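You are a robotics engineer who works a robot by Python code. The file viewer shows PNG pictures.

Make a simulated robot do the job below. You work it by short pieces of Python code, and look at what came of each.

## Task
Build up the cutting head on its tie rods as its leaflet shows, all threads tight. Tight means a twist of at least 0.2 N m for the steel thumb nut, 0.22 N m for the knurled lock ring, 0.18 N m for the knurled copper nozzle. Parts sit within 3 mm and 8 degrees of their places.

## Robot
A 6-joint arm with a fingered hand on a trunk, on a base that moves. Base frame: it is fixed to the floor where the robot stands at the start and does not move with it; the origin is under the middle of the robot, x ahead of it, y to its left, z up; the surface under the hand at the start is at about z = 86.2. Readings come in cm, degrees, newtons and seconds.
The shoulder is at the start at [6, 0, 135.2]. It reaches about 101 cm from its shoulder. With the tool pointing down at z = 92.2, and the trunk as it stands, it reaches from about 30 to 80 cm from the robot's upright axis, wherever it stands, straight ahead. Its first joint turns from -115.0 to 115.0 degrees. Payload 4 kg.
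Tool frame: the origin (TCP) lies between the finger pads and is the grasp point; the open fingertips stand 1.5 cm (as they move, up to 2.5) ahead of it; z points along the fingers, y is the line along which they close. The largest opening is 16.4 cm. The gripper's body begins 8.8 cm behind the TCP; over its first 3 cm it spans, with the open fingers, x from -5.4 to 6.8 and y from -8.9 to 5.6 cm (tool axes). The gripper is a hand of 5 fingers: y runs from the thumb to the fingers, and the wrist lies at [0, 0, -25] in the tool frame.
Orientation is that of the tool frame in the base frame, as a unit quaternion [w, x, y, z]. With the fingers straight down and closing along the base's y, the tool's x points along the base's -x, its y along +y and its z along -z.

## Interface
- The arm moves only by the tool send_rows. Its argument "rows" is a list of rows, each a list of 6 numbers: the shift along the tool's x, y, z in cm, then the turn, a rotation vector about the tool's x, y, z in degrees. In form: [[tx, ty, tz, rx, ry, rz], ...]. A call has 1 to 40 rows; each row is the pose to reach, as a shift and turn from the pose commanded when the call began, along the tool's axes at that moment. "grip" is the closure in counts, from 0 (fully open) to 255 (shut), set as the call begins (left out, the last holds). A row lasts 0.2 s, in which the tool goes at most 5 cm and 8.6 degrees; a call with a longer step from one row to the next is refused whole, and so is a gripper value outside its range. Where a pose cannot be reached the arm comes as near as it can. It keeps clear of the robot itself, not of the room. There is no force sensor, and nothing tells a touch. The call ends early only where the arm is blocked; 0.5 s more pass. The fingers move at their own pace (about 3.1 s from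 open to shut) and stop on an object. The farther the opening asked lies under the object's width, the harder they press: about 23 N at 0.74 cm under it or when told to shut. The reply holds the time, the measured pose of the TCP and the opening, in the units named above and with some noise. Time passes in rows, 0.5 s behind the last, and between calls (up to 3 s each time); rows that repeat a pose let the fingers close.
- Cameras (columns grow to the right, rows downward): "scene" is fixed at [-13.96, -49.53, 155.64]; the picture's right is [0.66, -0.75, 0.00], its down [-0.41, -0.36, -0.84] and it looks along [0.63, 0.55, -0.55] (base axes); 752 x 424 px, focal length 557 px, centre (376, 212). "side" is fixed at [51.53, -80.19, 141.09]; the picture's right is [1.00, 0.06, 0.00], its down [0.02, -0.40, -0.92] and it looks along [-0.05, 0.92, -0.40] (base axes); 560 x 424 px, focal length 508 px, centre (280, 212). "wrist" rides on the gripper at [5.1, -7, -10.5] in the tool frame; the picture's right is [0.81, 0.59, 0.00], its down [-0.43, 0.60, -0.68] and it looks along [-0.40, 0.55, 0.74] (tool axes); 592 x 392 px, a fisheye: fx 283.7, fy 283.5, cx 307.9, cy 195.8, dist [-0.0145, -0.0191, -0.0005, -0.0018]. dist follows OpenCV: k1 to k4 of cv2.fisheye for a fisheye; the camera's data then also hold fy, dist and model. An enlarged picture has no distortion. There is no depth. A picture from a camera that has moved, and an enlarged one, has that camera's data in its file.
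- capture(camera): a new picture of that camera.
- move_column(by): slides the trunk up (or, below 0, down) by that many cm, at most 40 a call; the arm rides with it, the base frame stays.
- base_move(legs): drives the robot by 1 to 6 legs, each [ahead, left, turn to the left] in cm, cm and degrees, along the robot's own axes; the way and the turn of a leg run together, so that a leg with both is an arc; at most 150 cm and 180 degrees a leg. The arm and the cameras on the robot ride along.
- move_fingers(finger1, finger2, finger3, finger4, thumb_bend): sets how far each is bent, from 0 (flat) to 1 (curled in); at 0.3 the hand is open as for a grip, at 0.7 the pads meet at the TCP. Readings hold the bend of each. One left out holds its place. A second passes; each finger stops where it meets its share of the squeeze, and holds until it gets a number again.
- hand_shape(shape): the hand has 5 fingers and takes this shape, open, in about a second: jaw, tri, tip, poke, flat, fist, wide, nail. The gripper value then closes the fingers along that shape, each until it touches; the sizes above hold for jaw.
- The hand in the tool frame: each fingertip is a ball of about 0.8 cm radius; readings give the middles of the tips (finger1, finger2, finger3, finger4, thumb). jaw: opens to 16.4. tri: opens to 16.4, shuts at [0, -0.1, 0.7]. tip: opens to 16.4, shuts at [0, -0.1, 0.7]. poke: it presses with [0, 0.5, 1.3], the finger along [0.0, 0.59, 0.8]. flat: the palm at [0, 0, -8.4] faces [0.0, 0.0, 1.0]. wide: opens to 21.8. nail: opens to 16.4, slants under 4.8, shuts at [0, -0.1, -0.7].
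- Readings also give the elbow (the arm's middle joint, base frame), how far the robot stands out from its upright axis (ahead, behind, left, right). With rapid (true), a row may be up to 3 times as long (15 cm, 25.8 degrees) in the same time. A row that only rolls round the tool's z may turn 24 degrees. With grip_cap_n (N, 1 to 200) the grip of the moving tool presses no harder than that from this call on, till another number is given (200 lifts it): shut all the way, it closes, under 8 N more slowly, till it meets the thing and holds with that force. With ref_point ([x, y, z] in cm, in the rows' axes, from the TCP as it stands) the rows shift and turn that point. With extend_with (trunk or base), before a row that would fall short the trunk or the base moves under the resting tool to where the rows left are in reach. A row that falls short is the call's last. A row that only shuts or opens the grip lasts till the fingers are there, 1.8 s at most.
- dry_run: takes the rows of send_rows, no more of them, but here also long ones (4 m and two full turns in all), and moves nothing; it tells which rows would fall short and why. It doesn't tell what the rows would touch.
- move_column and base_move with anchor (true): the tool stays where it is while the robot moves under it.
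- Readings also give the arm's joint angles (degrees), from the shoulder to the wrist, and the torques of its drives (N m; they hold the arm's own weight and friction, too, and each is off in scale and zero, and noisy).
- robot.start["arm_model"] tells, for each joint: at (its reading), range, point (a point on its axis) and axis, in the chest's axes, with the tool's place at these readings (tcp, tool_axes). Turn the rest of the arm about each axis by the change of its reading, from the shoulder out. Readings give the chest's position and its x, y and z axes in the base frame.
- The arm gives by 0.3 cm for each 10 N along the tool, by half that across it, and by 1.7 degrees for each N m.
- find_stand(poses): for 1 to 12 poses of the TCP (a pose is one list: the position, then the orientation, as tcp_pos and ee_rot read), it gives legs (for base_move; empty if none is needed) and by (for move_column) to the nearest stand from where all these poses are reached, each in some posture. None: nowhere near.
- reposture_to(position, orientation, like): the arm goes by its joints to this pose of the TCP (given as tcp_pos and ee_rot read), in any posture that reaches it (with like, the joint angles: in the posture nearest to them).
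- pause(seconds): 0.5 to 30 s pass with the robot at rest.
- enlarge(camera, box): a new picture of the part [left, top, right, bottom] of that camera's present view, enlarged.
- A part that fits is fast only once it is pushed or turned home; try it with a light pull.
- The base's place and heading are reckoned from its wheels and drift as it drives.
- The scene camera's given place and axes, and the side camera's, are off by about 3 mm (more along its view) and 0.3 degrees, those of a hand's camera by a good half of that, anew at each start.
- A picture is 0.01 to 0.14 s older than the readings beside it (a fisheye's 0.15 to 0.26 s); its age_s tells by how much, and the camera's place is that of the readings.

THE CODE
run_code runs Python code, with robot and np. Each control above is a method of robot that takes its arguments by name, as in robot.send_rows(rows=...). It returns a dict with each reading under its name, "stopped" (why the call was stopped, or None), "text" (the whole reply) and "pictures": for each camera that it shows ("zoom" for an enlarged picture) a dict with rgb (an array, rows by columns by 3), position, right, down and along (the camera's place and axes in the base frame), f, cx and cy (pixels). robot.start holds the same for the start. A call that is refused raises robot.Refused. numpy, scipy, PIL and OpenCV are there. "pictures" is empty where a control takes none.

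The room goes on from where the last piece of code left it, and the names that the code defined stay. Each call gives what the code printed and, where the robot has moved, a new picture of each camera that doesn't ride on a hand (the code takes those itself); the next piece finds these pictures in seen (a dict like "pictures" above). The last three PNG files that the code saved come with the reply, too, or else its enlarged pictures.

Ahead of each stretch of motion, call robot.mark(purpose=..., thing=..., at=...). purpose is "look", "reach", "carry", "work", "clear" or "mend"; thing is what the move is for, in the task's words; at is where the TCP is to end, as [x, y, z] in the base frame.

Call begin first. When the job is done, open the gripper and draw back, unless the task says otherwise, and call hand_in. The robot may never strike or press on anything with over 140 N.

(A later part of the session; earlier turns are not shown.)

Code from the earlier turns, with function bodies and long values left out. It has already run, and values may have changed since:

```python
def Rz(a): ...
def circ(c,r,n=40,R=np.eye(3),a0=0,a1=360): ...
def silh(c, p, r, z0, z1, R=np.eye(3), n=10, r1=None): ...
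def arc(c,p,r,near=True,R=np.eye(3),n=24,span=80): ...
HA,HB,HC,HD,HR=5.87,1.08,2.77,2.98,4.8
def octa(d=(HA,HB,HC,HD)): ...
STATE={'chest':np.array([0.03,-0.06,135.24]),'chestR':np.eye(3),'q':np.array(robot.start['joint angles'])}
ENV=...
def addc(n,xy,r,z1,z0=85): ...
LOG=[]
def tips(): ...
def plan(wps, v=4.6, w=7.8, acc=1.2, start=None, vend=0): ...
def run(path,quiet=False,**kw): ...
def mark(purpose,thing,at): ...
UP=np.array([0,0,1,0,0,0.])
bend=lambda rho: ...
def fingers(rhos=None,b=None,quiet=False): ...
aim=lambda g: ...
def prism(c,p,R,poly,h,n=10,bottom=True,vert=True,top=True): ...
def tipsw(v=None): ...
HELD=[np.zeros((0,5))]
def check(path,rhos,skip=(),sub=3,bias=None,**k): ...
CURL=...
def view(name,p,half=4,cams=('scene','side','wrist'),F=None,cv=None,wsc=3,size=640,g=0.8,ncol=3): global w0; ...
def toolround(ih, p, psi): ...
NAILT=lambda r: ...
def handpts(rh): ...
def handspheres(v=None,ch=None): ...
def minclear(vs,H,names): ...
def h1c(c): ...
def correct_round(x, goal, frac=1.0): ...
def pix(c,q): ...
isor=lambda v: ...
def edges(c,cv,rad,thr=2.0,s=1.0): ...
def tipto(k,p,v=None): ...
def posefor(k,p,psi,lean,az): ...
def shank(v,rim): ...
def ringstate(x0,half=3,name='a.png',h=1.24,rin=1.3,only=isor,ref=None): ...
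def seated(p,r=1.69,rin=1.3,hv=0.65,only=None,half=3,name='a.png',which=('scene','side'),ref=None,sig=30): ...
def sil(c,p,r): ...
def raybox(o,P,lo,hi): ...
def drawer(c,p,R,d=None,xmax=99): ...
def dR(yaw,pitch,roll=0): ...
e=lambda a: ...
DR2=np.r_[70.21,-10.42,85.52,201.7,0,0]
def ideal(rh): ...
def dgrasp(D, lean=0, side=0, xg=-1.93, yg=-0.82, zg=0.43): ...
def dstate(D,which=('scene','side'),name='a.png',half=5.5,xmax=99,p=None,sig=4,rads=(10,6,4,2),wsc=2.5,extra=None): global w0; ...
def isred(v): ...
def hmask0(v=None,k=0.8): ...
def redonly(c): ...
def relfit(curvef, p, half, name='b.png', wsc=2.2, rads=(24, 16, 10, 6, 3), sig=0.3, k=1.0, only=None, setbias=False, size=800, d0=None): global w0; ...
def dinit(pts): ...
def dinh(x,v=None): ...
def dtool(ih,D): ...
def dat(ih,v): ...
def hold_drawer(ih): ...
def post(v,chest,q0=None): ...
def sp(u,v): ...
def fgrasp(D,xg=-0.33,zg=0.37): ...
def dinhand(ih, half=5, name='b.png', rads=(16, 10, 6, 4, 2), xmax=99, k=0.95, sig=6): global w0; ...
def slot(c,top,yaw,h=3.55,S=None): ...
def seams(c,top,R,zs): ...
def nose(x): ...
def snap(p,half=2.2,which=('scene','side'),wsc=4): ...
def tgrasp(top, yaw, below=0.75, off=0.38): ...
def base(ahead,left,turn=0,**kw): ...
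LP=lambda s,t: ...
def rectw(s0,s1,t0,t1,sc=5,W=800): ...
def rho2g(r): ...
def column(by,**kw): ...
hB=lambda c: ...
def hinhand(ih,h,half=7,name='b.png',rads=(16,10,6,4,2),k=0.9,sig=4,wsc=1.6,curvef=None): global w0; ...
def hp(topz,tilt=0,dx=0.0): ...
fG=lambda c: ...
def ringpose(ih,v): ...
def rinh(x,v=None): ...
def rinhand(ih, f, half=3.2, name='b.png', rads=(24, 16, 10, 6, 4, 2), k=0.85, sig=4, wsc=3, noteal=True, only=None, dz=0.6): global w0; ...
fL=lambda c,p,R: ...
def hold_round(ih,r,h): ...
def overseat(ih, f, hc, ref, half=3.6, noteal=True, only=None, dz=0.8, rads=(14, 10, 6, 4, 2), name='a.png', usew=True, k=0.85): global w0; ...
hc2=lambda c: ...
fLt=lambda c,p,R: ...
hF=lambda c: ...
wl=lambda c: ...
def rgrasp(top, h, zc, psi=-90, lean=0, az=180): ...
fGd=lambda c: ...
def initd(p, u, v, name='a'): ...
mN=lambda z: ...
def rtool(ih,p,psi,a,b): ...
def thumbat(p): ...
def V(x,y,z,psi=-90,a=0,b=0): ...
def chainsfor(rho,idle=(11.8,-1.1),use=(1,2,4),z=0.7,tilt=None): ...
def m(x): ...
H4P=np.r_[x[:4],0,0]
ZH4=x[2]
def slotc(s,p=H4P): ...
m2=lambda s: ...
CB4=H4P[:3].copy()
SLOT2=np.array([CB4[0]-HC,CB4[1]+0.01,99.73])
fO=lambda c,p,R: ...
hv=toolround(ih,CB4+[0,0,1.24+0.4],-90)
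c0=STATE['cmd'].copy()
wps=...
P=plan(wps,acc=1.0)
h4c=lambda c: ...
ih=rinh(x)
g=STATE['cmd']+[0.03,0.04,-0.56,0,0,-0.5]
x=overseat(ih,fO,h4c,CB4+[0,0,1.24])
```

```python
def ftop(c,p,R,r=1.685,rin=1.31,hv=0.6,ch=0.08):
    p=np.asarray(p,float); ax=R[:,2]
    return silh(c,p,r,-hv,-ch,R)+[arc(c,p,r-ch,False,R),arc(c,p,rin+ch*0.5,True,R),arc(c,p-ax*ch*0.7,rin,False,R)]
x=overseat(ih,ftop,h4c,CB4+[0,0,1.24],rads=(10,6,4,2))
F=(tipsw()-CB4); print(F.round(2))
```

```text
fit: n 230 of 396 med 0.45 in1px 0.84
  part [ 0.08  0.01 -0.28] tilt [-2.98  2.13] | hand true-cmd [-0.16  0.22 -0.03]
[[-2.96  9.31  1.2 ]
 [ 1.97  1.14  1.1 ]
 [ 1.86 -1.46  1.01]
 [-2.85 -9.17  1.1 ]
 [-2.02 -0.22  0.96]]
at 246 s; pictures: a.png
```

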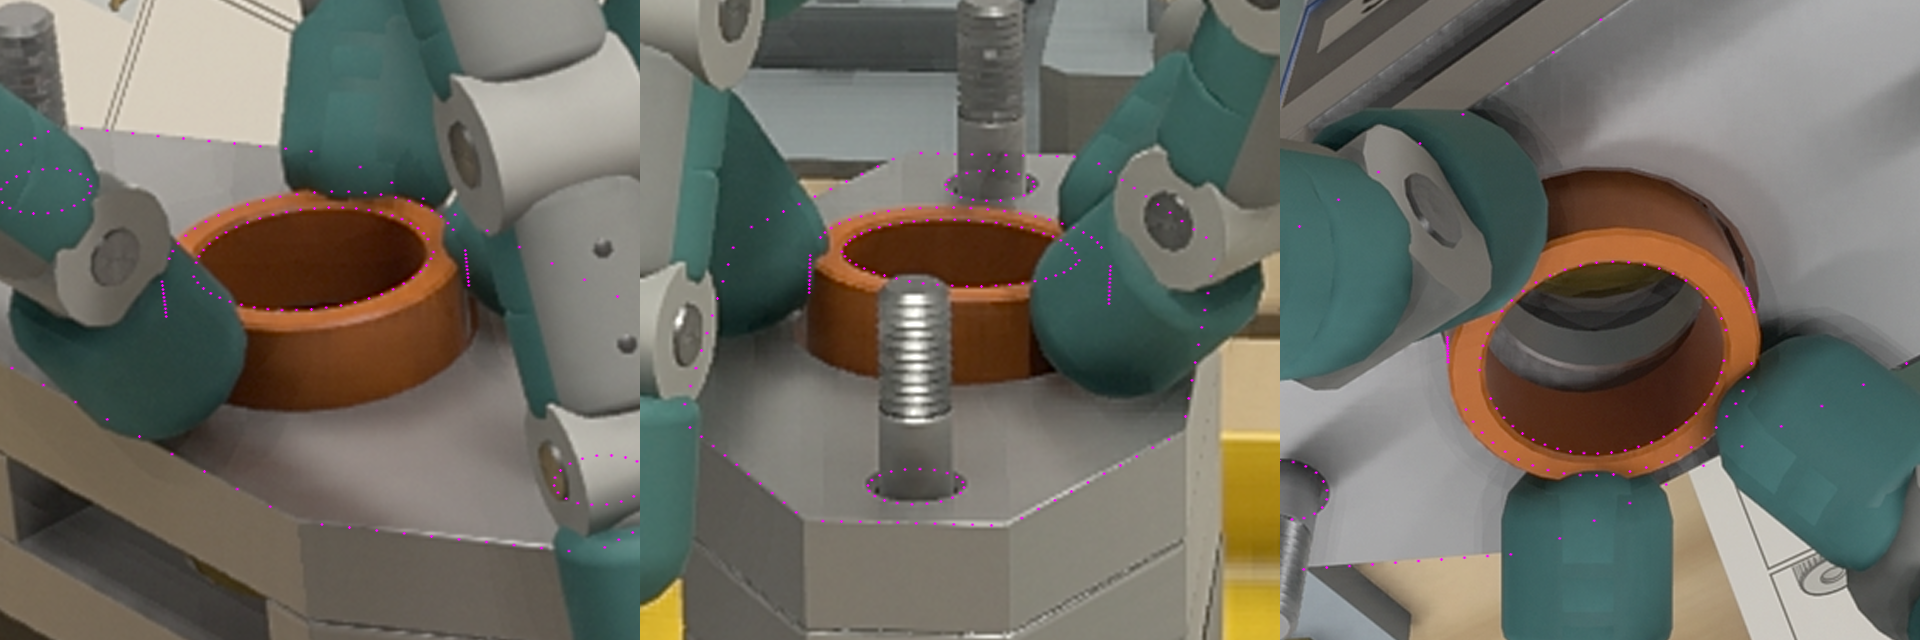

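```python
mark('clear','second orange ring',STATE['cmd'])
r=run([STATE['cmd']],grip=178); HELD[0]=np.zeros((0,5))
ih=rinh(np.r_[CB4+[0,0,0.82],0,0])
x=overseat(ih,ftop,h4c,CB4,rads=(14,10,6,4,2))
```

```text
t 247.9 stopped None | meas [ 42.57  24.1  103.22 -90.     0.08  -1.38] off [-0.13 -0.08 -0.04  0.    0.01  0.02] | w 4.82 bend [0.08, 0.58, 0.58, 0.0, 0.59]
   q [-30.5, 12.6, 0.0, 133.5, -1.0, 32.7, 31.3] tq [-0.33, -13.57, 0.23, -3.85, 0.22, -0.02, 0.08]
  fit: n 339 of 396 med 0.40 in1px 0.86
  part [ 0.   -0.04  0.84] tilt [-0.33 -0.2 ] | hand true-cmd [-0.19  0.11 -0.1 ]
at 248 s; pictures: scene, side, a.png
```

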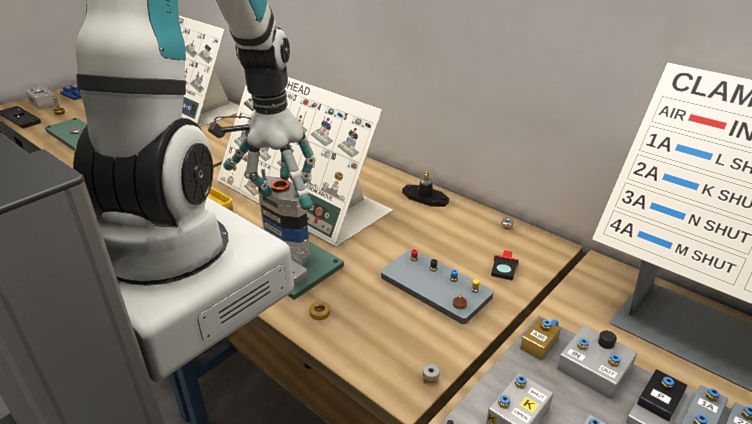

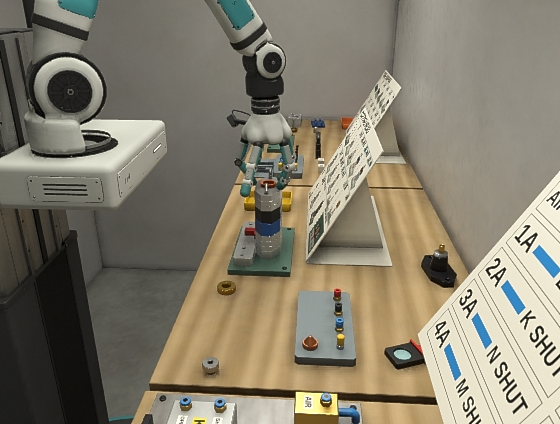

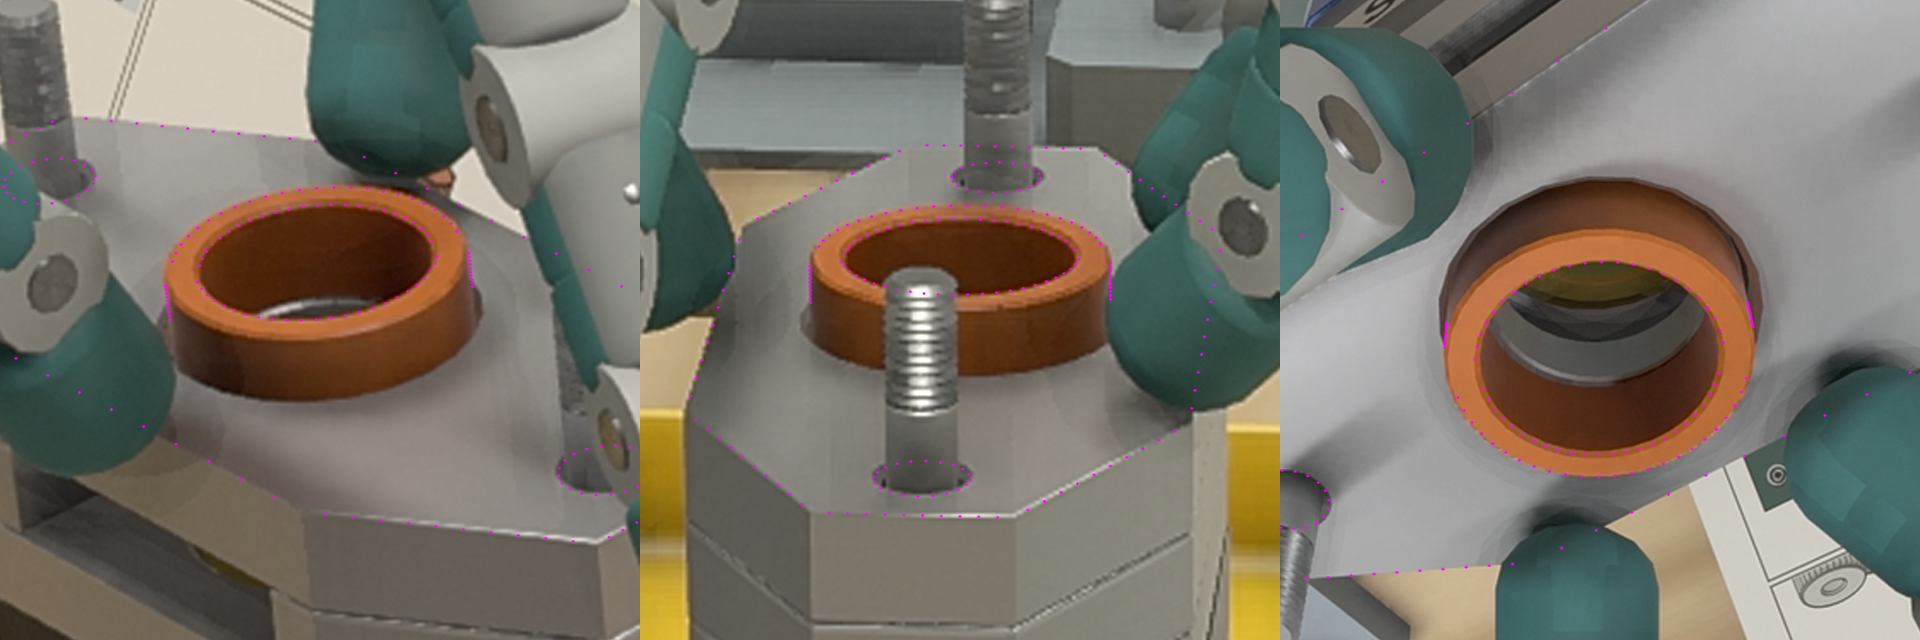

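```python
addc('ring2',CB4[:2],1.69,ZH4+0.84,ZH4)
print([ (j['at'],j['range']) for j in robot.start['arm_model']['joints']] if 'joints' in robot.start['arm_model'] else robot.start['arm_model'])
for i,(c,m,r) in enumerate(LOG):
    if r.get('shape')=='fingers' and 95<r['clock']<165: 
        F=np.array(r['fingertips']); print(i,r['clock'],c.round(2),(m-c).round(2)[:3],r['bend'],np.hypot(F[:,0],F[:,1]).round(2))
```

```text
{'at': [42.48, 14.34, 0.0, 118.45, -0.02, 47.21, -132.47], 'range': [[-112.0, 112.0], [-18.0, 155.0], [0.0, 0.0], [2.0, 147.0], [-164.0, 164.0], [-81.0, 81.0], [-172.0, 172.0]], 'point': [[5.9, 0.02, -9.96], [5.9, 0.02, 0.04], [7.82, -1.75, 10.29], [15.1, -8.42, 33.26], [24.05, -16.62, 27.34], [38.94, -30.25, 8.67], [38.95, -30.25, 1.67]], 'axis': [[0.0008, -0.0002, -1.0], [0.6754, 0.7375, 0.0004], [0.0, 0.0, 0.0], [0.6754, 0.7375, 0.0004], [0.5417, -0.4957, -0.6789], [0.6752, 0.7376, 0.0002], [0.0006, -0.0003, -1.0]], 'slides': [False, False, False, False, False, False, False], 'tcp': [38.96, -30.26, -16.33], 'tool_axes': [[-1.0, 0.0, -0.0006], [0.0, 1.0, -0.0003], [0.0006, -0.0003, -1.0]]}
52 96.2 [ 65.4   12.12  87.3  -63.9    0.91 -17.46] [ 0.11  0.09 -0.16] [0.57, 0.52, 0.91, 0.65, 0.64] [3.47 3.93 1.83 1.88 1.96]
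53 98.3 [ 67.77  12.08  88.78 -80.26   0.     0.  ] [0.08 0.22 0.03] [0.57, 0.47, 0.91, 0.65, 0.64] [3.47 5.31 1.83 1.88 1.96]
54 99.6 [ 67.77  12.08  88.78 -80.26   0.     0.  ] [0.07 0.22 0.05] [0.57, 0.51, 0.91, 0.61, 0.57] [3.47 4.5  1.83 2.81 3.51]
55 100.3 [ 67.85  11.9   88.51 -80.75   0.     0.  ] [0.09 0.15 0.03] [0.57, 0.54, 0.91, 0.58, 0.57] [3.47 4.09 1.83 3.24 3.51]
56 101.2 [ 67.85  11.9   88.51 -80.75   0.     0.  ] [0.1 0.1 0. ] [0.57, 0.56, 0.91, 0.56, 0.57] [3.47 3.69 1.83 3.68 3.51]
57 102.3 [ 67.85  11.9   86.58 -80.75   0.     0.  ] [-0.02  0.09  0.07] [0.57, 0.56, 0.91, 0.56, 0.57] [3.47 3.69 1.83 3.68 3.51]
58 102.7 [ 67.85  11.9   86.41 -80.75   0.     0.  ] [0.03 0.27 0.17] [0.57, 0.56, 0.91, 0.56, 0.57] [3.35 3.69 1.83 3.68 3.51]
59 104.0 [ 67.85  11.9   86.41 -80.75   0.     0.  ] [-0.04  0.22  0.35] [0.58, 0.59, 0.91, 0.59, 0.6] [3.18 3.05 1.83 3.02 3.28]
60 106.3 [ 67.85  11.4   89.21 -80.75   0.     0.  ] [ 0.04  0.28 -0.1 ] [0.58, 0.59, 0.91, 0.6, 0.6] [3.18 3.01 1.83 2.83 3.16]
61 107.1 [ 67.85  11.4   89.21 -80.75   0.     0.  ] [ 0.05  0.27 -0.11] [0.61, 0.59, 0.91, 0.59, 0.61] [2.76 3.01 1.83 2.86 2.71]
62 110.7 [ 29.6  -2.   92.3 -55.5   0.    0. ] [ 0.15 -0.11  0.  ] [0.61, 0.59, 0.91, 0.59, 0.61] [2.76 3.01 1.83 2.86 2.71]
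63 112.7 [ 33.1  16.   92.3 -55.5   0.    0. ] [ 0.1  -0.25 -0.06] [0.61, 0.59, 0.91, 0.59, 0.61] [2.76 3.01 1.83 2.86 2.71]
64 114.5 [ 33.74  24.43  91.16 -54.93  -1.98  -2.56] [-0.12 -0.02  0.05] [0.61, 0.59, 0.91, 0.59, 0.61] [2.76 3.01 1.83 2.86 2.71]
65 115.2 [ 34.46  24.39  91.16 -54.93  -1.98  -2.56] [-0.06  0.05  0.03] [0.61, 0.59, 0.91, 0.59, 0.61] [2.76 3.01 1.83 2.86 2.71]
66 116.3 [ 35.46  24.38  91.2  -54.93  -1.98  -2.56] [-0.04 -0.01 -0.08] [0.61, 0.59, 0.91, 0.59, 0.61] [2.76 3.01 1.83 2.86 2.71]
67 117.6 [ 37.71  24.36  91.25 -54.93  -1.98  -2.56] [-0.19  0.1   0.02] [0.61, 0.59, 0.91, 0.59, 0.61] [2.76 3.01 1.83 2.86 2.71]
68 118.8 [ 37.71  24.36  91.25 -54.93  -1.98  -2.56] [-0.2   0.1   0.03] [0.58, 0.56, 0.91, 0.56, 0.58] [3.18 3.65 1.83 3.74 3.24]
69 120.0 [ 34.71  24.39  91.05 -54.93  -1.98  -2.56] [0.11 0.06 0.05] [0.58, 0.55, 0.91, 0.55, 0.58] [3.18 3.86 1.83 3.74 3.24]
70 121.2 [ 34.71  24.39  91.05 -54.93  -1.98  -2.56] [0.1  0.06 0.04] [0.62, 0.55, 0.91, 0.55, 0.65] [2.4  3.86 1.83 3.74 2.06]
71 123.5 [ 37.31  24.37  91.1  -54.93  -1.98  -2.56] [-0.2   0.06 -0.01] [0.67, 0.55, 0.91, 0.55, 0.7] [1.22 3.86 1.83 3.74 0.93]
72 124.4 [ 37.73  24.37  91.1  -54.93  -1.98  -2.56] [-0.43  0.02  0.11] [0.67, 0.55, 0.91, 0.55, 0.7] [1.22 3.86 1.83 3.74 0.9 ]
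73 127.2 [ 37.   38.5 114.  -89.7   0.    0. ] [-0.08  0.01 -0.09] [0.67, 0.55, 0.91, 0.55, 0.7] [1.23 3.86 1.83 3.74 0.78]
74 129.2 [ 41.3  55.7 114.  -89.7   0.    0. ] [-0.05  0.34 -0.04] [0.67, 0.55, 0.91, 0.55, 0.7] [1.23 3.86 1.83 3.74 0.78]
at 248 s; pictures: none, as the robot has not moved
```

```python
for i,(c,m,r) in enumerate(LOG[:53]):
    F=np.array(r['fingertips']); print(i,r['clock'],r.get('shape'),r['bend'],np.hypot(F[:,0],F[:,1]).round(1))
print(CURL)
```

```text
0 2.1 jaw [0.3, 0.3, 0.3, 0.3, 0.3] [8.9 9.1 9.1 9.  9. ]
1 7.0 jaw [0.3, 0.3, 0.3, 0.3, 0.3] [8.9 9.1 9.1 9.  9. ]
2 9.0 fingers [0.6, 0.32, 0.35, 0.32, 0.61] [2.8 8.6 8.1 8.6 2.7]
3 10.7 fingers [0.61, 0.32, 0.35, 0.31, 0.61] [2.8 8.6 8.1 8.8 2.6]
4 11.8 fingers [0.67, 0.4, 0.42, 0.34, 0.7] [1.2 7.1 6.6 8.1 0.9]
5 13.1 fingers [0.62, 0.34, 0.38, 0.32, 0.63] [2.4 8.2 7.3 8.7 2.6]
6 15.6 fingers [0.62, 0.34, 0.38, 0.32, 0.62] [2.4 8.2 7.4 8.6 2.4]
7 16.8 fingers [0.62, 0.4, 0.38, 0.39, 0.62] [2.4 6.9 7.4 7.2 2.4]
8 17.7 fingers [0.62, 0.41, 0.38, 0.4, 0.62] [2.4 6.6 7.4 6.8 2.4]
9 19.4 fingers [0.62, 0.42, 0.38, 0.4, 0.62] [2.4 6.6 7.4 6.9 2.4]
10 20.7 fingers [0.66, 0.41, 0.38, 0.41, 0.66] [1.7 6.7 7.4 6.8 1.6]
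11 25.3 fingers [0.68, 0.41, 0.38, 0.4, 0.67] [1.4 6.7 7.4 7.  1.3]
12 26.2 fingers [0.68, 0.41, 0.38, 0.4, 0.67] [1.4 6.7 7.4 7.  1.3]
13 27.7 fingers [0.68, 0.41, 0.38, 0.4, 0.67] [1.3 6.7 7.4 7.  1.3]
14 30.5 fingers [0.68, 0.41, 0.38, 0.4, 0.67] [1.3 6.7 7.4 7.  1.3]
15 32.3 fingers [0.68, 0.41, 0.38, 0.4, 0.67] [1.2 6.7 7.4 7.  1.3]
16 33.4 fingers [0.61, 0.34, 0.38, 0.34, 0.62] [2.6 8.2 7.4 8.2 2.6]
17 37.2 fingers [0.61, 0.34, 0.38, 0.34, 0.62] [2.6 8.2 7.4 8.2 2.6]
18 38.5 fingers [0.8, 0.55, 0.38, 0.55, 0.99] [0.5 3.8 7.4 3.7 2.4]
19 40.8 fingers [0.91, 0.57, 0.38, 0.57, 1.0] [1.8 3.5 7.4 3.5 3. ]
20 42.0 fingers [0.92, 0.64, 0.38, 0.59, 1.0] [1.8 1.9 7.4 2.8 3. ]
21 43.8 fingers [0.91, 0.68, 0.38, 0.58, 1.0] [1.8 1.5 7.4 2.9 3. ]
22 47.3 fingers [0.91, 0.69, 0.38, 0.58, 1.0] [1.8 1.5 7.4 2.9 3. ]
23 48.5 fingers [0.92, 0.58, 0.38, 0.55, 1.0] [1.8 3.4 7.4 3.8 3.1]
24 51.0 fingers [0.92, 0.57, 0.38, 0.57, 1.0] [1.8 3.4 7.4 3.5 3.1]
25 51.5 fingers [0.92, 0.57, 0.38, 0.57, 1.0] [1.8 3.4 7.4 3.5 3.1]
26 52.8 fingers [0.91, 0.63, 0.38, 0.61, 1.0] [1.9 2.2 7.4 2.6 3.1]
27 57.1 fingers [0.91, 0.61, 0.38, 0.63, 1.0] [1.8 2.6 7.4 2.3 3.1]
28 58.6 fingers [0.91, 0.62, 0.38, 0.62, 1.0] [1.7 2.5 7.4 2.3 3. ]
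29 59.6 fingers [0.91, 0.62, 0.38, 0.62, 1.0] [1.7 2.5 7.4 2.3 3.1]
30 60.5 fingers [0.91, 0.63, 0.38, 0.61, 1.0] [1.7 2.5 7.4 2.7 3.1]
31 62.1 fingers [0.92, 0.59, 0.38, 0.59, 1.0] [1.8 3.  7.4 3.  3.1]
32 63.6 fingers [0.92, 0.59, 0.38, 0.59, 1.0] [1.7 3.  7.4 3.2 3.1]
33 65.3 fingers [0.93, 0.59, 0.38, 0.59, 1.0] [1.8 3.  7.4 3.  3. ]
34 66.3 fingers [0.92, 0.66, 0.38, 0.66, 1.0] [1.7 1.6 7.4 1.6 3.1]
35 68.2 fingers [0.91, 0.67, 0.38, 0.67, 1.0] [1.8 1.4 7.4 1.5 3.1]
36 69.0 fingers [0.91, 0.67, 0.38, 0.67, 1.0] [1.8 1.4 7.4 1.4 3. ]
37 71.4 fingers [0.91, 0.67, 0.38, 0.67, 1.0] [1.8 1.4 7.4 1.4 3. ]
38 74.3 fingers [0.91, 0.67, 0.38, 0.67, 1.0] [1.8 1.4 7.4 1.5 3. ]
39 75.7 fingers [0.91, 0.67, 0.38, 0.67, 1.0] [1.8 1.4 7.4 1.5 3.1]
40 77.2 fingers [0.91, 0.67, 0.39, 0.67, 1.0] [1.8 1.4 7.1 1.5 3.1]
41 78.3 fingers [0.91, 0.67, 0.39, 0.67, 1.0] [1.8 1.4 7.1 1.5 3.1]
42 80.0 fingers [0.91, 0.67, 0.38, 0.67, 1.0] [1.8 1.4 7.5 1.5 3.1]
43 81.3 fingers [0.66, 0.57, 0.59, 0.67, 0.73] [1.7 3.4 3.2 1.5 0.2]
44 84.8 fingers [0.61, 0.56, 0.91, 0.67, 0.67] [2.6 3.7 1.8 1.5 1.4]
45 85.7 fingers [0.62, 0.59, 0.91, 0.68, 0.68] [2.4 3.1 1.8 1.2 1.2]
46 87.0 fingers [0.62, 0.59, 0.91, 0.68, 0.68] [2.4 3.1 1.8 1.2 1.2]
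47 87.6 fingers [0.62, 0.59, 0.91, 0.69, 0.68] [2.4 3.1 1.8 1.  1.2]
48 88.7 fingers [0.62, 0.61, 0.91, 0.7, 0.7] [2.4 2.5 1.8 0.9 0.9]
49 90.2 fingers [0.62, 0.6, 0.91, 0.69, 0.7] [2.4 2.3 1.8 1.  0.8]
50 93.2 fingers [0.62, 0.59, 0.91, 0.69, 0.7] [2.4 2.4 1.8 1.  0.8]
51 95.0 fingers [0.62, 0.58, 0.91, 0.69, 0.7] [2.4 2.4 1.8 1.  0.8]
52 96.2 fingers [0.57, 0.52, 0.91, 0.65, 0.64] [3.5 3.9 1.8 1.9 2. ]
{'th': [array([ 4.6, -9. ]), array([ 3.3 , -4.15]), array([-0.1, -3. ]), array([-2.43, -3.27])], 'f1': [array([ 4.6, -9. ]), array([ 4.6, -4. ]), array([ 1.75, -2.1 ]), array([-0.5 , -1.11])]}
at 248 s; pictures: none, as the robot has not moved
```

```python
D2=DR2.copy(); D2[3]-=360
vg=fgrasp(D2,zg=0.42); print(vg)
c0=STATE['cmd'].copy(); STATE['bias']=np.array([-0.05,0.2,-0.1,0,0,0.])
hov=aim(vg+UP*3.6)
wps=[(c0+UP*4.5,2.0,2.5),(V(48,9,107,-112),8),(hov+[-2,1.5,6,10,0,0],5),(hov,0,3.0)]
P=plan(wps,acc=1.1)
check(P,chainsfor(3.3),top=7)
```

```text
[  70.52  -10.3    86.64 -212.3     0.      0.  ]
 rows 22 | every row is in reach
 clear: [(0.09, 'stack', 'thumb', 0), (0.71, 'ring2', 'thumb', 0), (2.13, 'rod1', 'thumb', 13), (2.32, 'drawer2', 'f3', 66), (2.91, 'rod2', 'f2', 2), (3.7, 'table', 'f2', 66), (4.08, 'wall', 'f1', 66)]
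 q end [ 14.  57.   0.  79.   0.  44. 108.] min [-31.   6.   0.  79.  -1.  33.  30.] max [ 14.  57.   0. 133.   0.  44. 108.] ik err 0.00
at 248 s; pictures: scene, side
```

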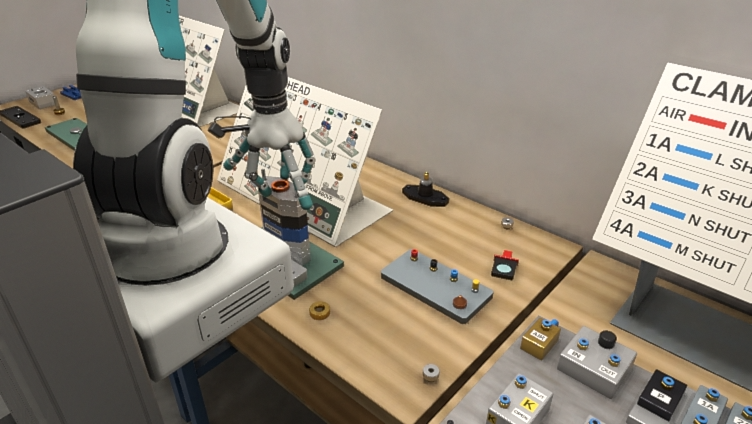

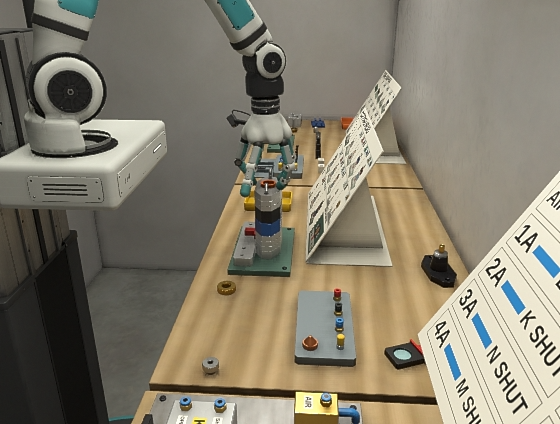

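```python
mark('reach','second drawer',vg)
r=run(P,grip_cap_n=60)
r=fingers(b=[bend(3.4),bend(3.6),0.91,bend(3.6),bend(3.4)])
t=relfit(lambda c:drawer(c,DR2[:3],dR(*DR2[3:6])),DR2[:3]+e(DR2[3])*1.0,6,setbias=False,wsc=2.0)
```

```text
t 253.3 stopped None | meas [  70.51  -10.48   90.32 -212.41   -0.3    -0.21] off [-0.06  0.02 -0.02 -0.11 -0.3  -0.21] | w 4.85 bend [0.0, 0.58, 0.58, 0.0, 0.58]
   q [14.3, 57.0, 0.0, 79.3, -0.1, 43.9, 108.2] tq [-0.49, -25.87, 0.24, -4.83, 0.16, 0.03, 0.11]
t 254.6 stopped None | meas [  70.51  -10.49   90.31 -212.41   -0.3    -0.21] off [-0.06  0.01 -0.03 -0.11 -0.3  -0.21] | w 6.48 bend [0.33, 0.56, 0.79, 0.32, 0.58]
   q [14.3, 57.1, 0.0, 79.3, -0.1, 43.9, 108.2] tq [0.11, -26.28, 0.24, -4.84, 0.2, -0.05, -0.02]
[[   8.29    3.71    0.13    8.44    3.35]
 [ -18.41   55.67  -22.62 -161.91  -89.83]
 [   1.11    0.67   -1.1     1.02    0.66]]
  fit: n 136 of 178 med 0.44 in1px 0.79
  camera moved by [ 0.04  0.39 -0.17] true [  70.46  -10.26   90.24 -212.27   -0.29   -0.18] true-cmd [-0.11  0.24 -0.1   0.03 -0.29 -0.18]
at 255 s; pictures: scene, side, b.png
```

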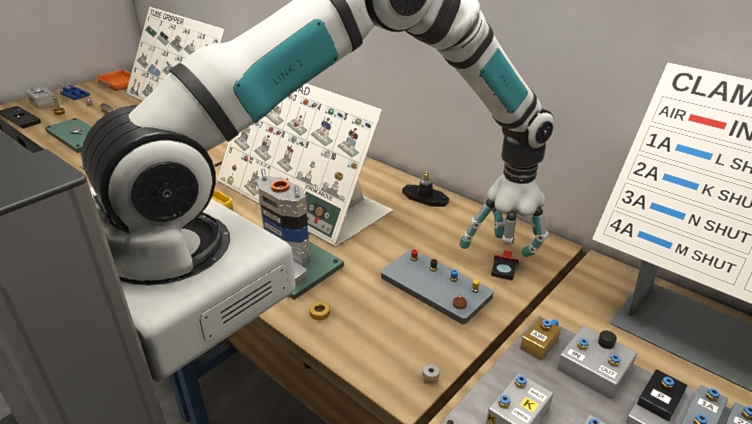

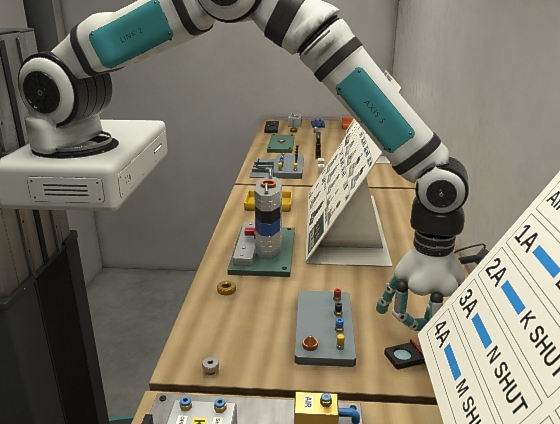

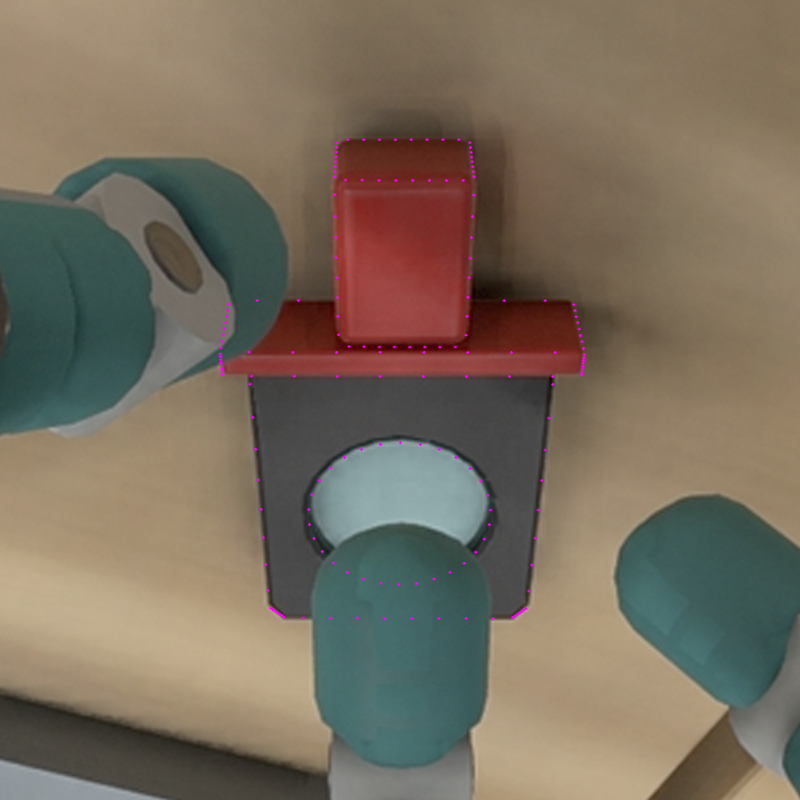

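```python
STATE['bias']=np.array([-0.08,0.24,-0.1,0.03,-0.2,-0.15])
g=aim(vg)
r=run(plan([(g+UP*1.2,0,1.0),(g,0,0.5)],acc=0.5))
print(tips())
t=relfit(lambda c:drawer(c,DR2[:3],dR(*DR2[3:6])),DR2[:3]+e(DR2[3])*1.0,6,setbias=False,wsc=2.0)
F=(tipsw(t)-DR2[:3])@Rz(DR2[3]); print(F.round(2))
cs=view('a.png',DR2[:3],half=6,cams=('scene','side'),F=tipsw(t),size=800)
```

```text
t 256.5 stopped None | meas [  70.73  -10.48   86.99 -212.41    0.41    0.24] off [ 0.13  0.06  0.25 -0.08  0.21  0.09] | w 3.34 bend [0.5, 0.56, 0.91, 0.5, 0.58]
   q [14.5, 60.8, 0.0, 77.9, 0.2, 40.7, 107.7] tq [-0.43, -22.75, 0.32, -2.93, -0.02, 0.08, 0.04]
[[   4.62    3.71    1.79    4.62    3.35]
 [ -16.47   55.67  -51.79 -163.41  -89.83]
 [   1.09    0.67   -2.91    1.04    0.66]]
  fit: n 124 of 178 med 0.47 in1px 0.88
  camera moved by [ 0.1   0.31 -0.08] true [  70.56  -10.3    86.99 -212.29    0.35    0.26] true-cmd [-0.04  0.24  0.25  0.04  0.15  0.11]
[[-4.04  2.83  0.41]
 [ 0.87  3.51  0.79]
 [-2.14  0.08  4.39]
 [ 1.16 -4.34  0.4 ]
 [-3.09 -1.94  0.82]]
at 256 s; pictures: scene, side, b.png, a.png
```

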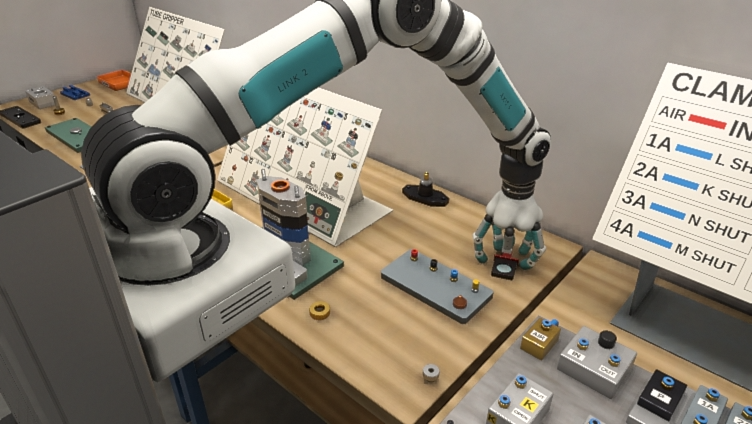

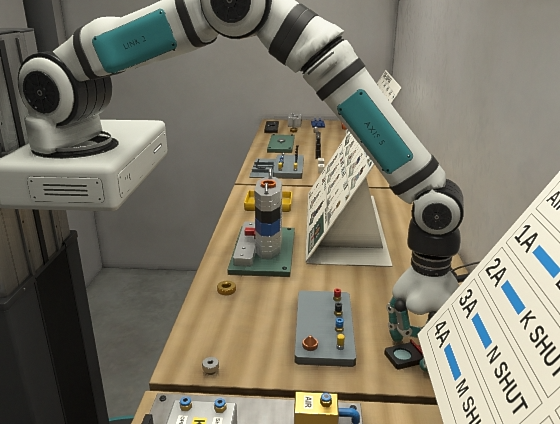

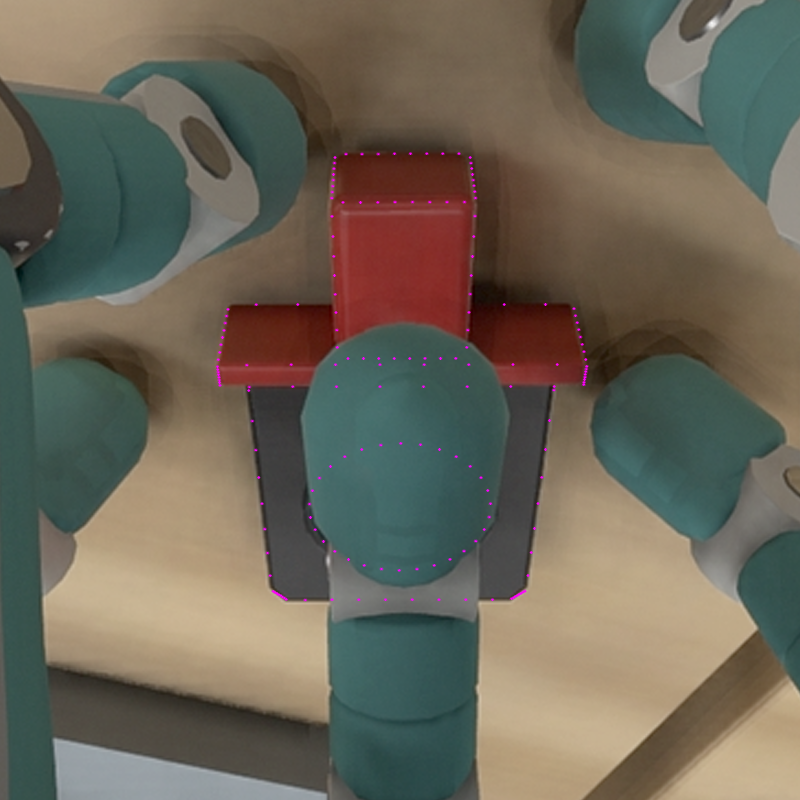

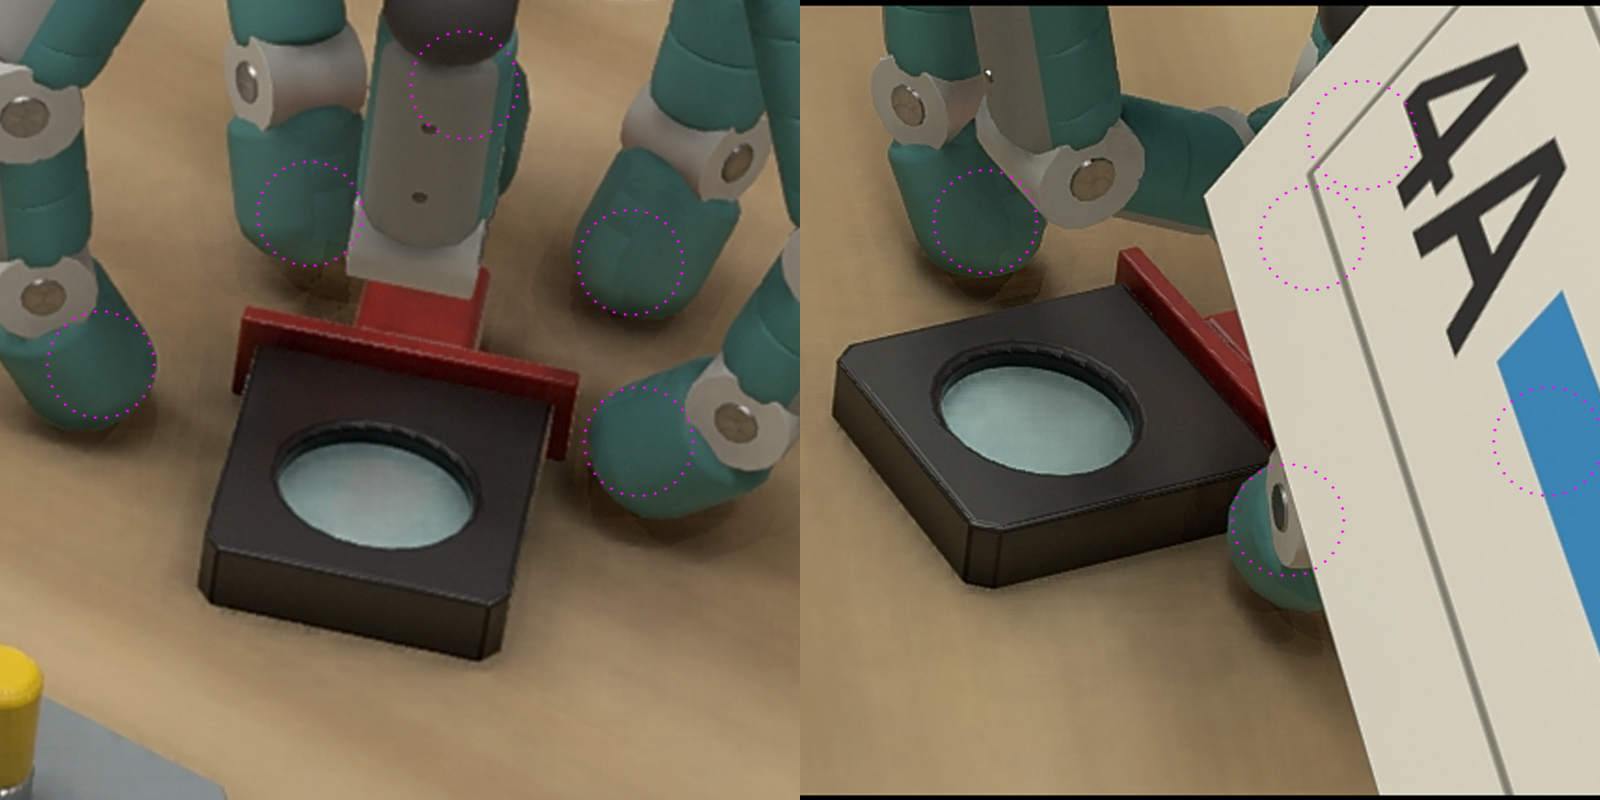

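```python
mark('mend','second drawer',vg)
r=run([g+UP*0.3,g+UP*0.5],grip_cap_n=20)
r=fingers(b=[bend(3.4),None,None,bend(3.6),None])
F=np.array(r['fingertips'])
if max(F[0,2],F[3,2])<0.85:
    mark('reach','second drawer',vg)
    r=run([g+UP*0.2,g+UP*0.02],grip_cap_n=9)
    t=relfit(lambda c:drawer(c,DR2[:3],dR(*DR2[3:6])),DR2[:3]+e(DR2[3])*1.0,6,setbias=False,wsc=2.0)
    F=(tipsw(t)-DR2[:3])@Rz(DR2[3]); print(F.round(2))
    cs=view('a.png',DR2[:3],half=6,cams=('scene','side'),F=tipsw(t),size=800)
```

```text
t 257.2 stopped None | meas [  70.63  -10.63   87.11 -212.41    0.44    0.13] off [ 0.03 -0.09 -0.13 -0.08  0.24 -0.02] | w 3.22 bend [0.51, 0.56, 0.91, 0.52, 0.58]
   q [14.4, 60.5, 0.0, 78.0, 0.0, 41.0, 108.0] tq [-0.65, -26.5, 0.55, -4.37, 0.1, 0.04, 0.0]
t 258.1 stopped None | meas [  70.61  -10.62   87.11 -212.41    0.22    0.06] off [ 0.01 -0.08 -0.13 -0.08  0.02 -0.09] | w 2.6 bend [0.57, 0.56, 0.91, 0.56, 0.58]
   q [14.4, 60.5, 0.0, 78.0, 0.0, 41.1, 108.0] tq [-0.25, -26.51, 0.05, -4.67, 0.24, -0.06, 0.0]
[[   3.46    3.71    1.79    3.69    3.35]
 [ -18.17   55.67  -51.79 -163.29  -89.83]
 [   0.75    0.67   -2.91    0.71    0.66]]
t 259.0 stopped None | meas [  70.61  -10.5    86.65 -212.41    0.25   -0.05] off [ 0.01  0.04 -0.11 -0.08  0.05 -0.2 ] | w 2.59 bend [0.57, 0.56, 0.91, 0.56, 0.58]
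   q [14.3, 61.2, 0.0, 77.7, 0.0, 40.8, 108.1] tq [0.22, -26.39, 0.56, -4.66, 0.21, -0.04, 0.0]
  fit: n 123 of 178 med 0.27 in1px 0.89
  camera moved by [-0.02  0.35 -0.07] true [  70.57  -10.26   86.59 -212.29    0.31    0.09] true-cmd [-0.03  0.28 -0.17  0.04  0.11 -0.06]
[[-3.2   2.01  0.34]
 [ 0.85  3.47  0.41]
 [-2.17  0.04  3.99]
 [ 0.82 -3.49  0.35]
 [-3.11 -1.98  0.42]]
at 259 s; pictures: scene, side, b.png, a.png
```

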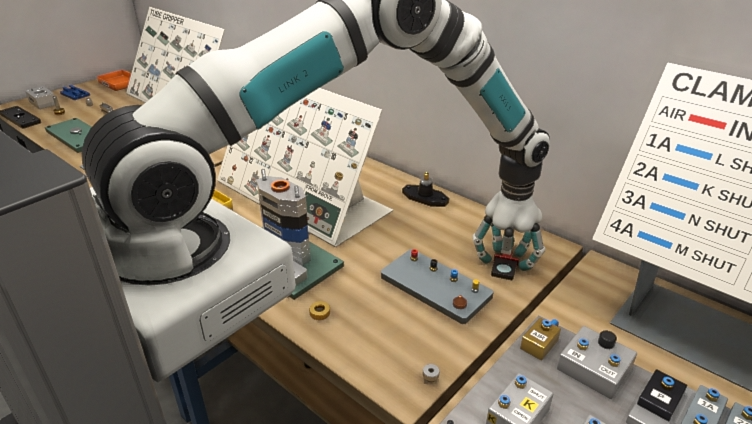

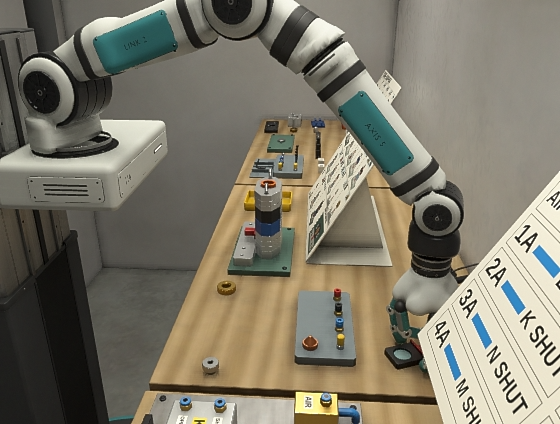

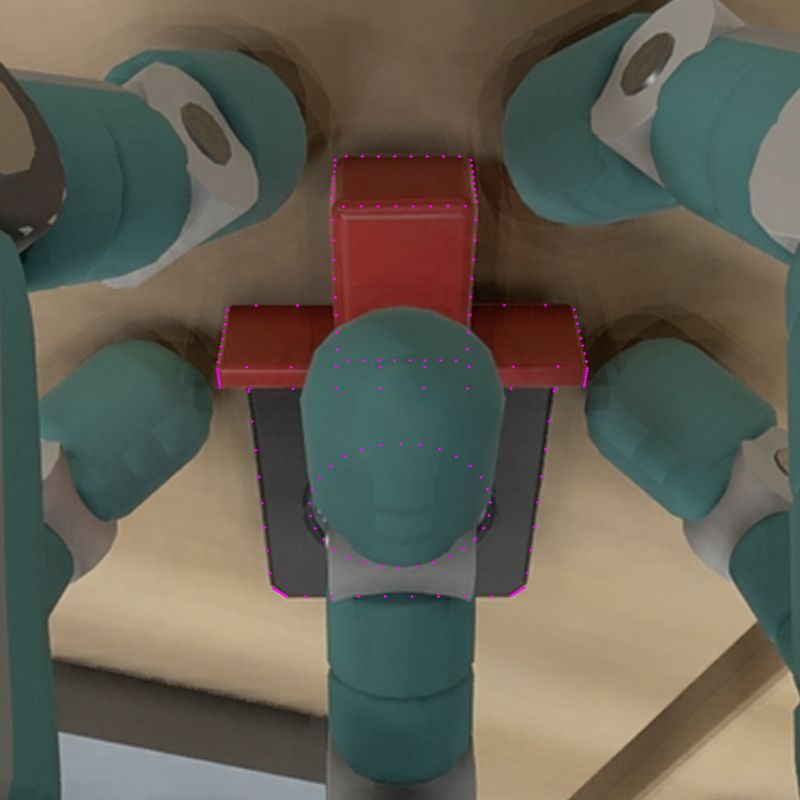

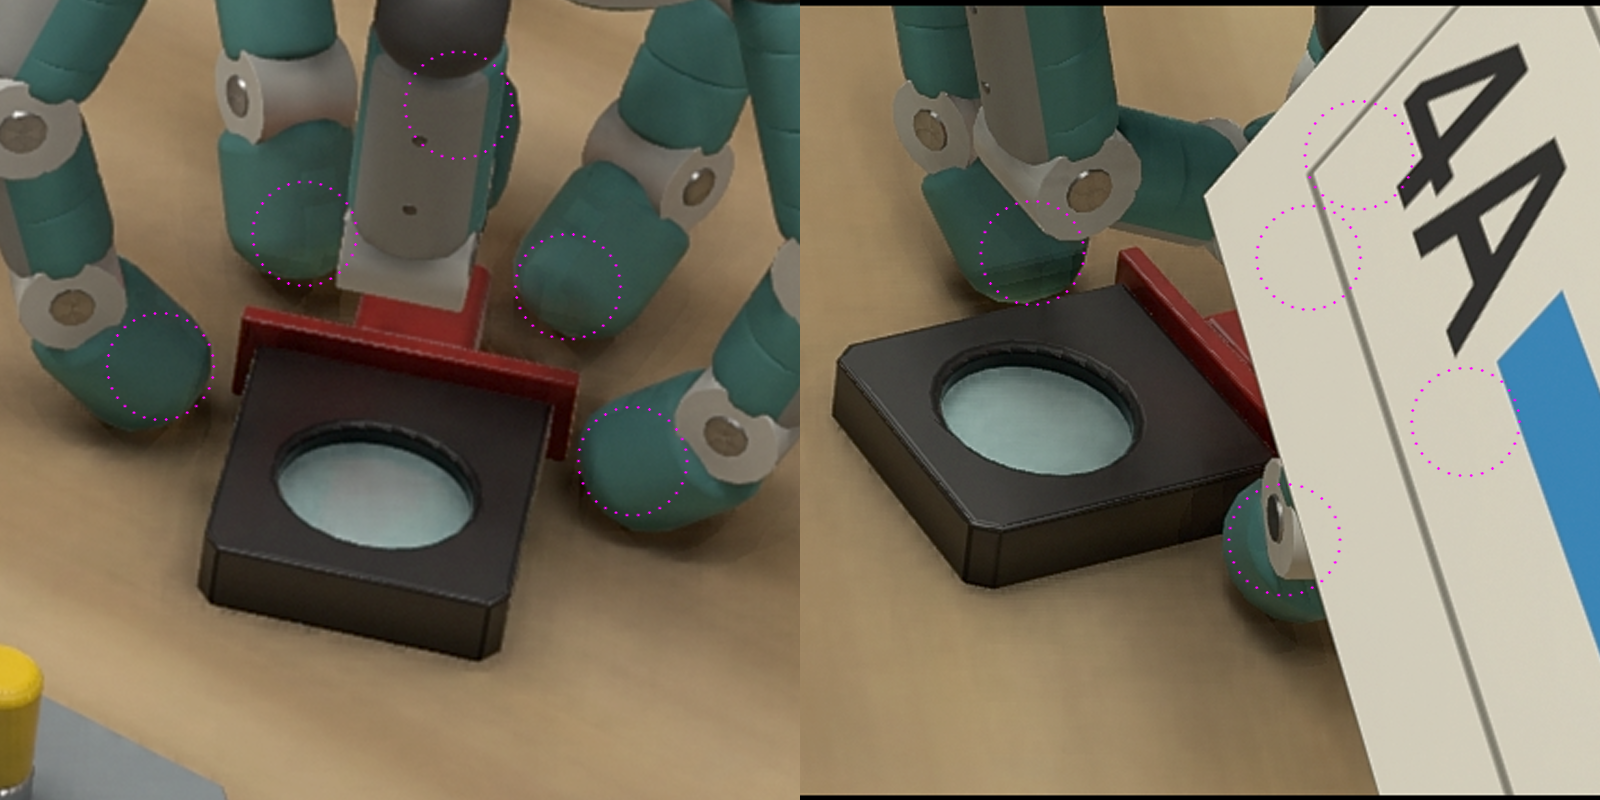

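```python
r=run([STATE['cmd']+UP*0.14],quiet=True)
r=fingers([2.45,2.65,None,2.65,2.45])
STATE['bias']=np.array([-0.03,0.28,-0.12,0.04,0.1,-0.06])
ih=dinh(DR2,STATE['cmd']+STATE['bias']); ih=dinhand(ih)
```

```text
t 260.7 stopped None | meas [  70.72  -10.51   86.87 -212.41    0.25   -0.05] off [ 0.12  0.03 -0.03 -0.08  0.05 -0.2 ] | w 1.62 bend [0.6, 0.58, 0.91, 0.59, 0.63]
   q [14.4, 61.0, 0.0, 77.8, 0.0, 40.8, 108.1] tq [-0.43, -25.82, 0.16, -4.98, 0.23, 0.08, -0.03]
[[   2.77    3.17    1.79    3.07    2.47]
 [ -15.95   55.01  -51.79 -161.98  -91.62]
 [   0.72    0.8    -2.91    0.87    0.73]]
  fit: n 89 of 178 med 0.45 in1px 0.88
  tips on drawer [[-2.63, 1.61, 0.48], [0.57, 2.94, 0.4], [-2.21, -0.05, 4.1], [0.55, -2.98, 0.29], [-2.37, -1.6, 0.45]] 
  in an upright hand: [ 0.43  0.06 -1.18 -0.64 -0.21 -0.37]
at 261 s; pictures: scene, side, b.png
```

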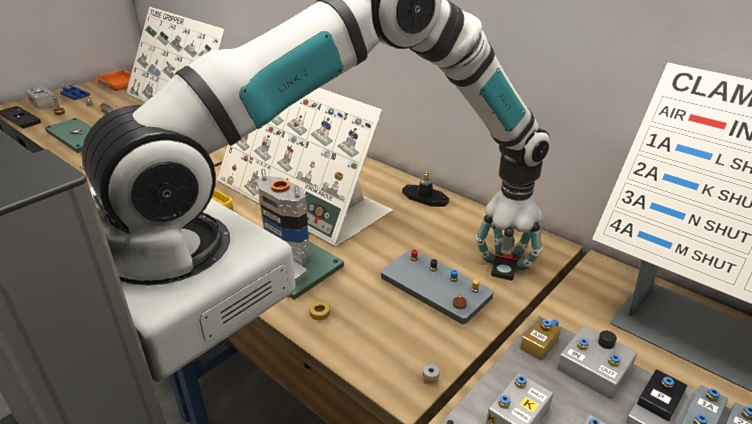

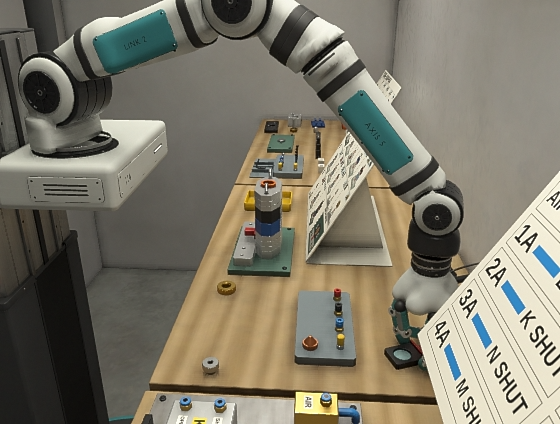

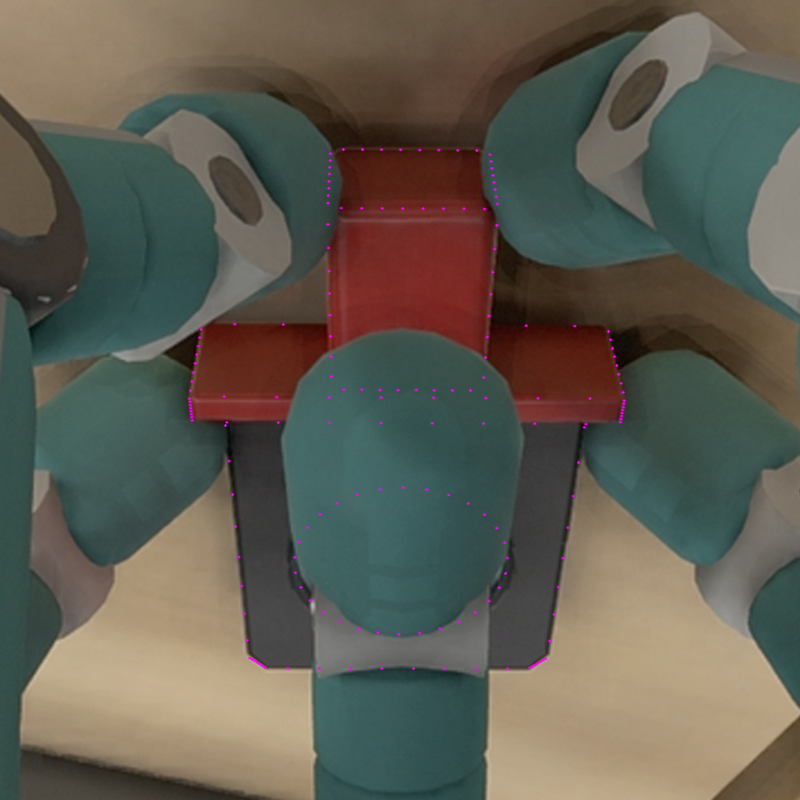

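```python
mark('carry','second drawer',[SLOT2[0]-2.3,SLOT2[1],100.9])
ENV.pop('drawer2'); hold_drawer(ih)
r=run(plan([(STATE['cmd']+UP*3,0,1.0)],acc=0.5)); print(tips())
ih=dinhand(ih)
```

```text
t 262.2 stopped None | meas [  70.61  -10.53   89.93 -212.41    0.22    0.06] off [ 0.01  0.01  0.03 -0.08  0.02 -0.09] | w 1.57 bend [0.61, 0.58, 0.91, 0.59, 0.62]
   q [14.4, 57.4, 0.0, 79.4, 0.0, 42.8, 108.0] tq [0.17, -26.24, 0.43, -4.61, 0.21, 0.07, -0.02]
[[   2.77    3.06    1.79    2.9     2.42]
 [ -15.95   53.77  -51.79 -161.69  -87.87]
 [   0.72    0.74   -2.91    0.77    0.56]]
  fit: n 60 of 179 med 0.30 in1px 0.90
  tips on drawer [[-2.54, 1.65, 0.42], [0.57, 2.85, 0.52], [-2.23, -0.16, 3.97], [0.51, -2.81, 0.21], [-2.38, -1.41, 0.43]] 
  in an upright hand: [ 0.36  0.04 -1.11  0.13  1.06 -2.82]
at 262 s; pictures: scene, side, b.png
```

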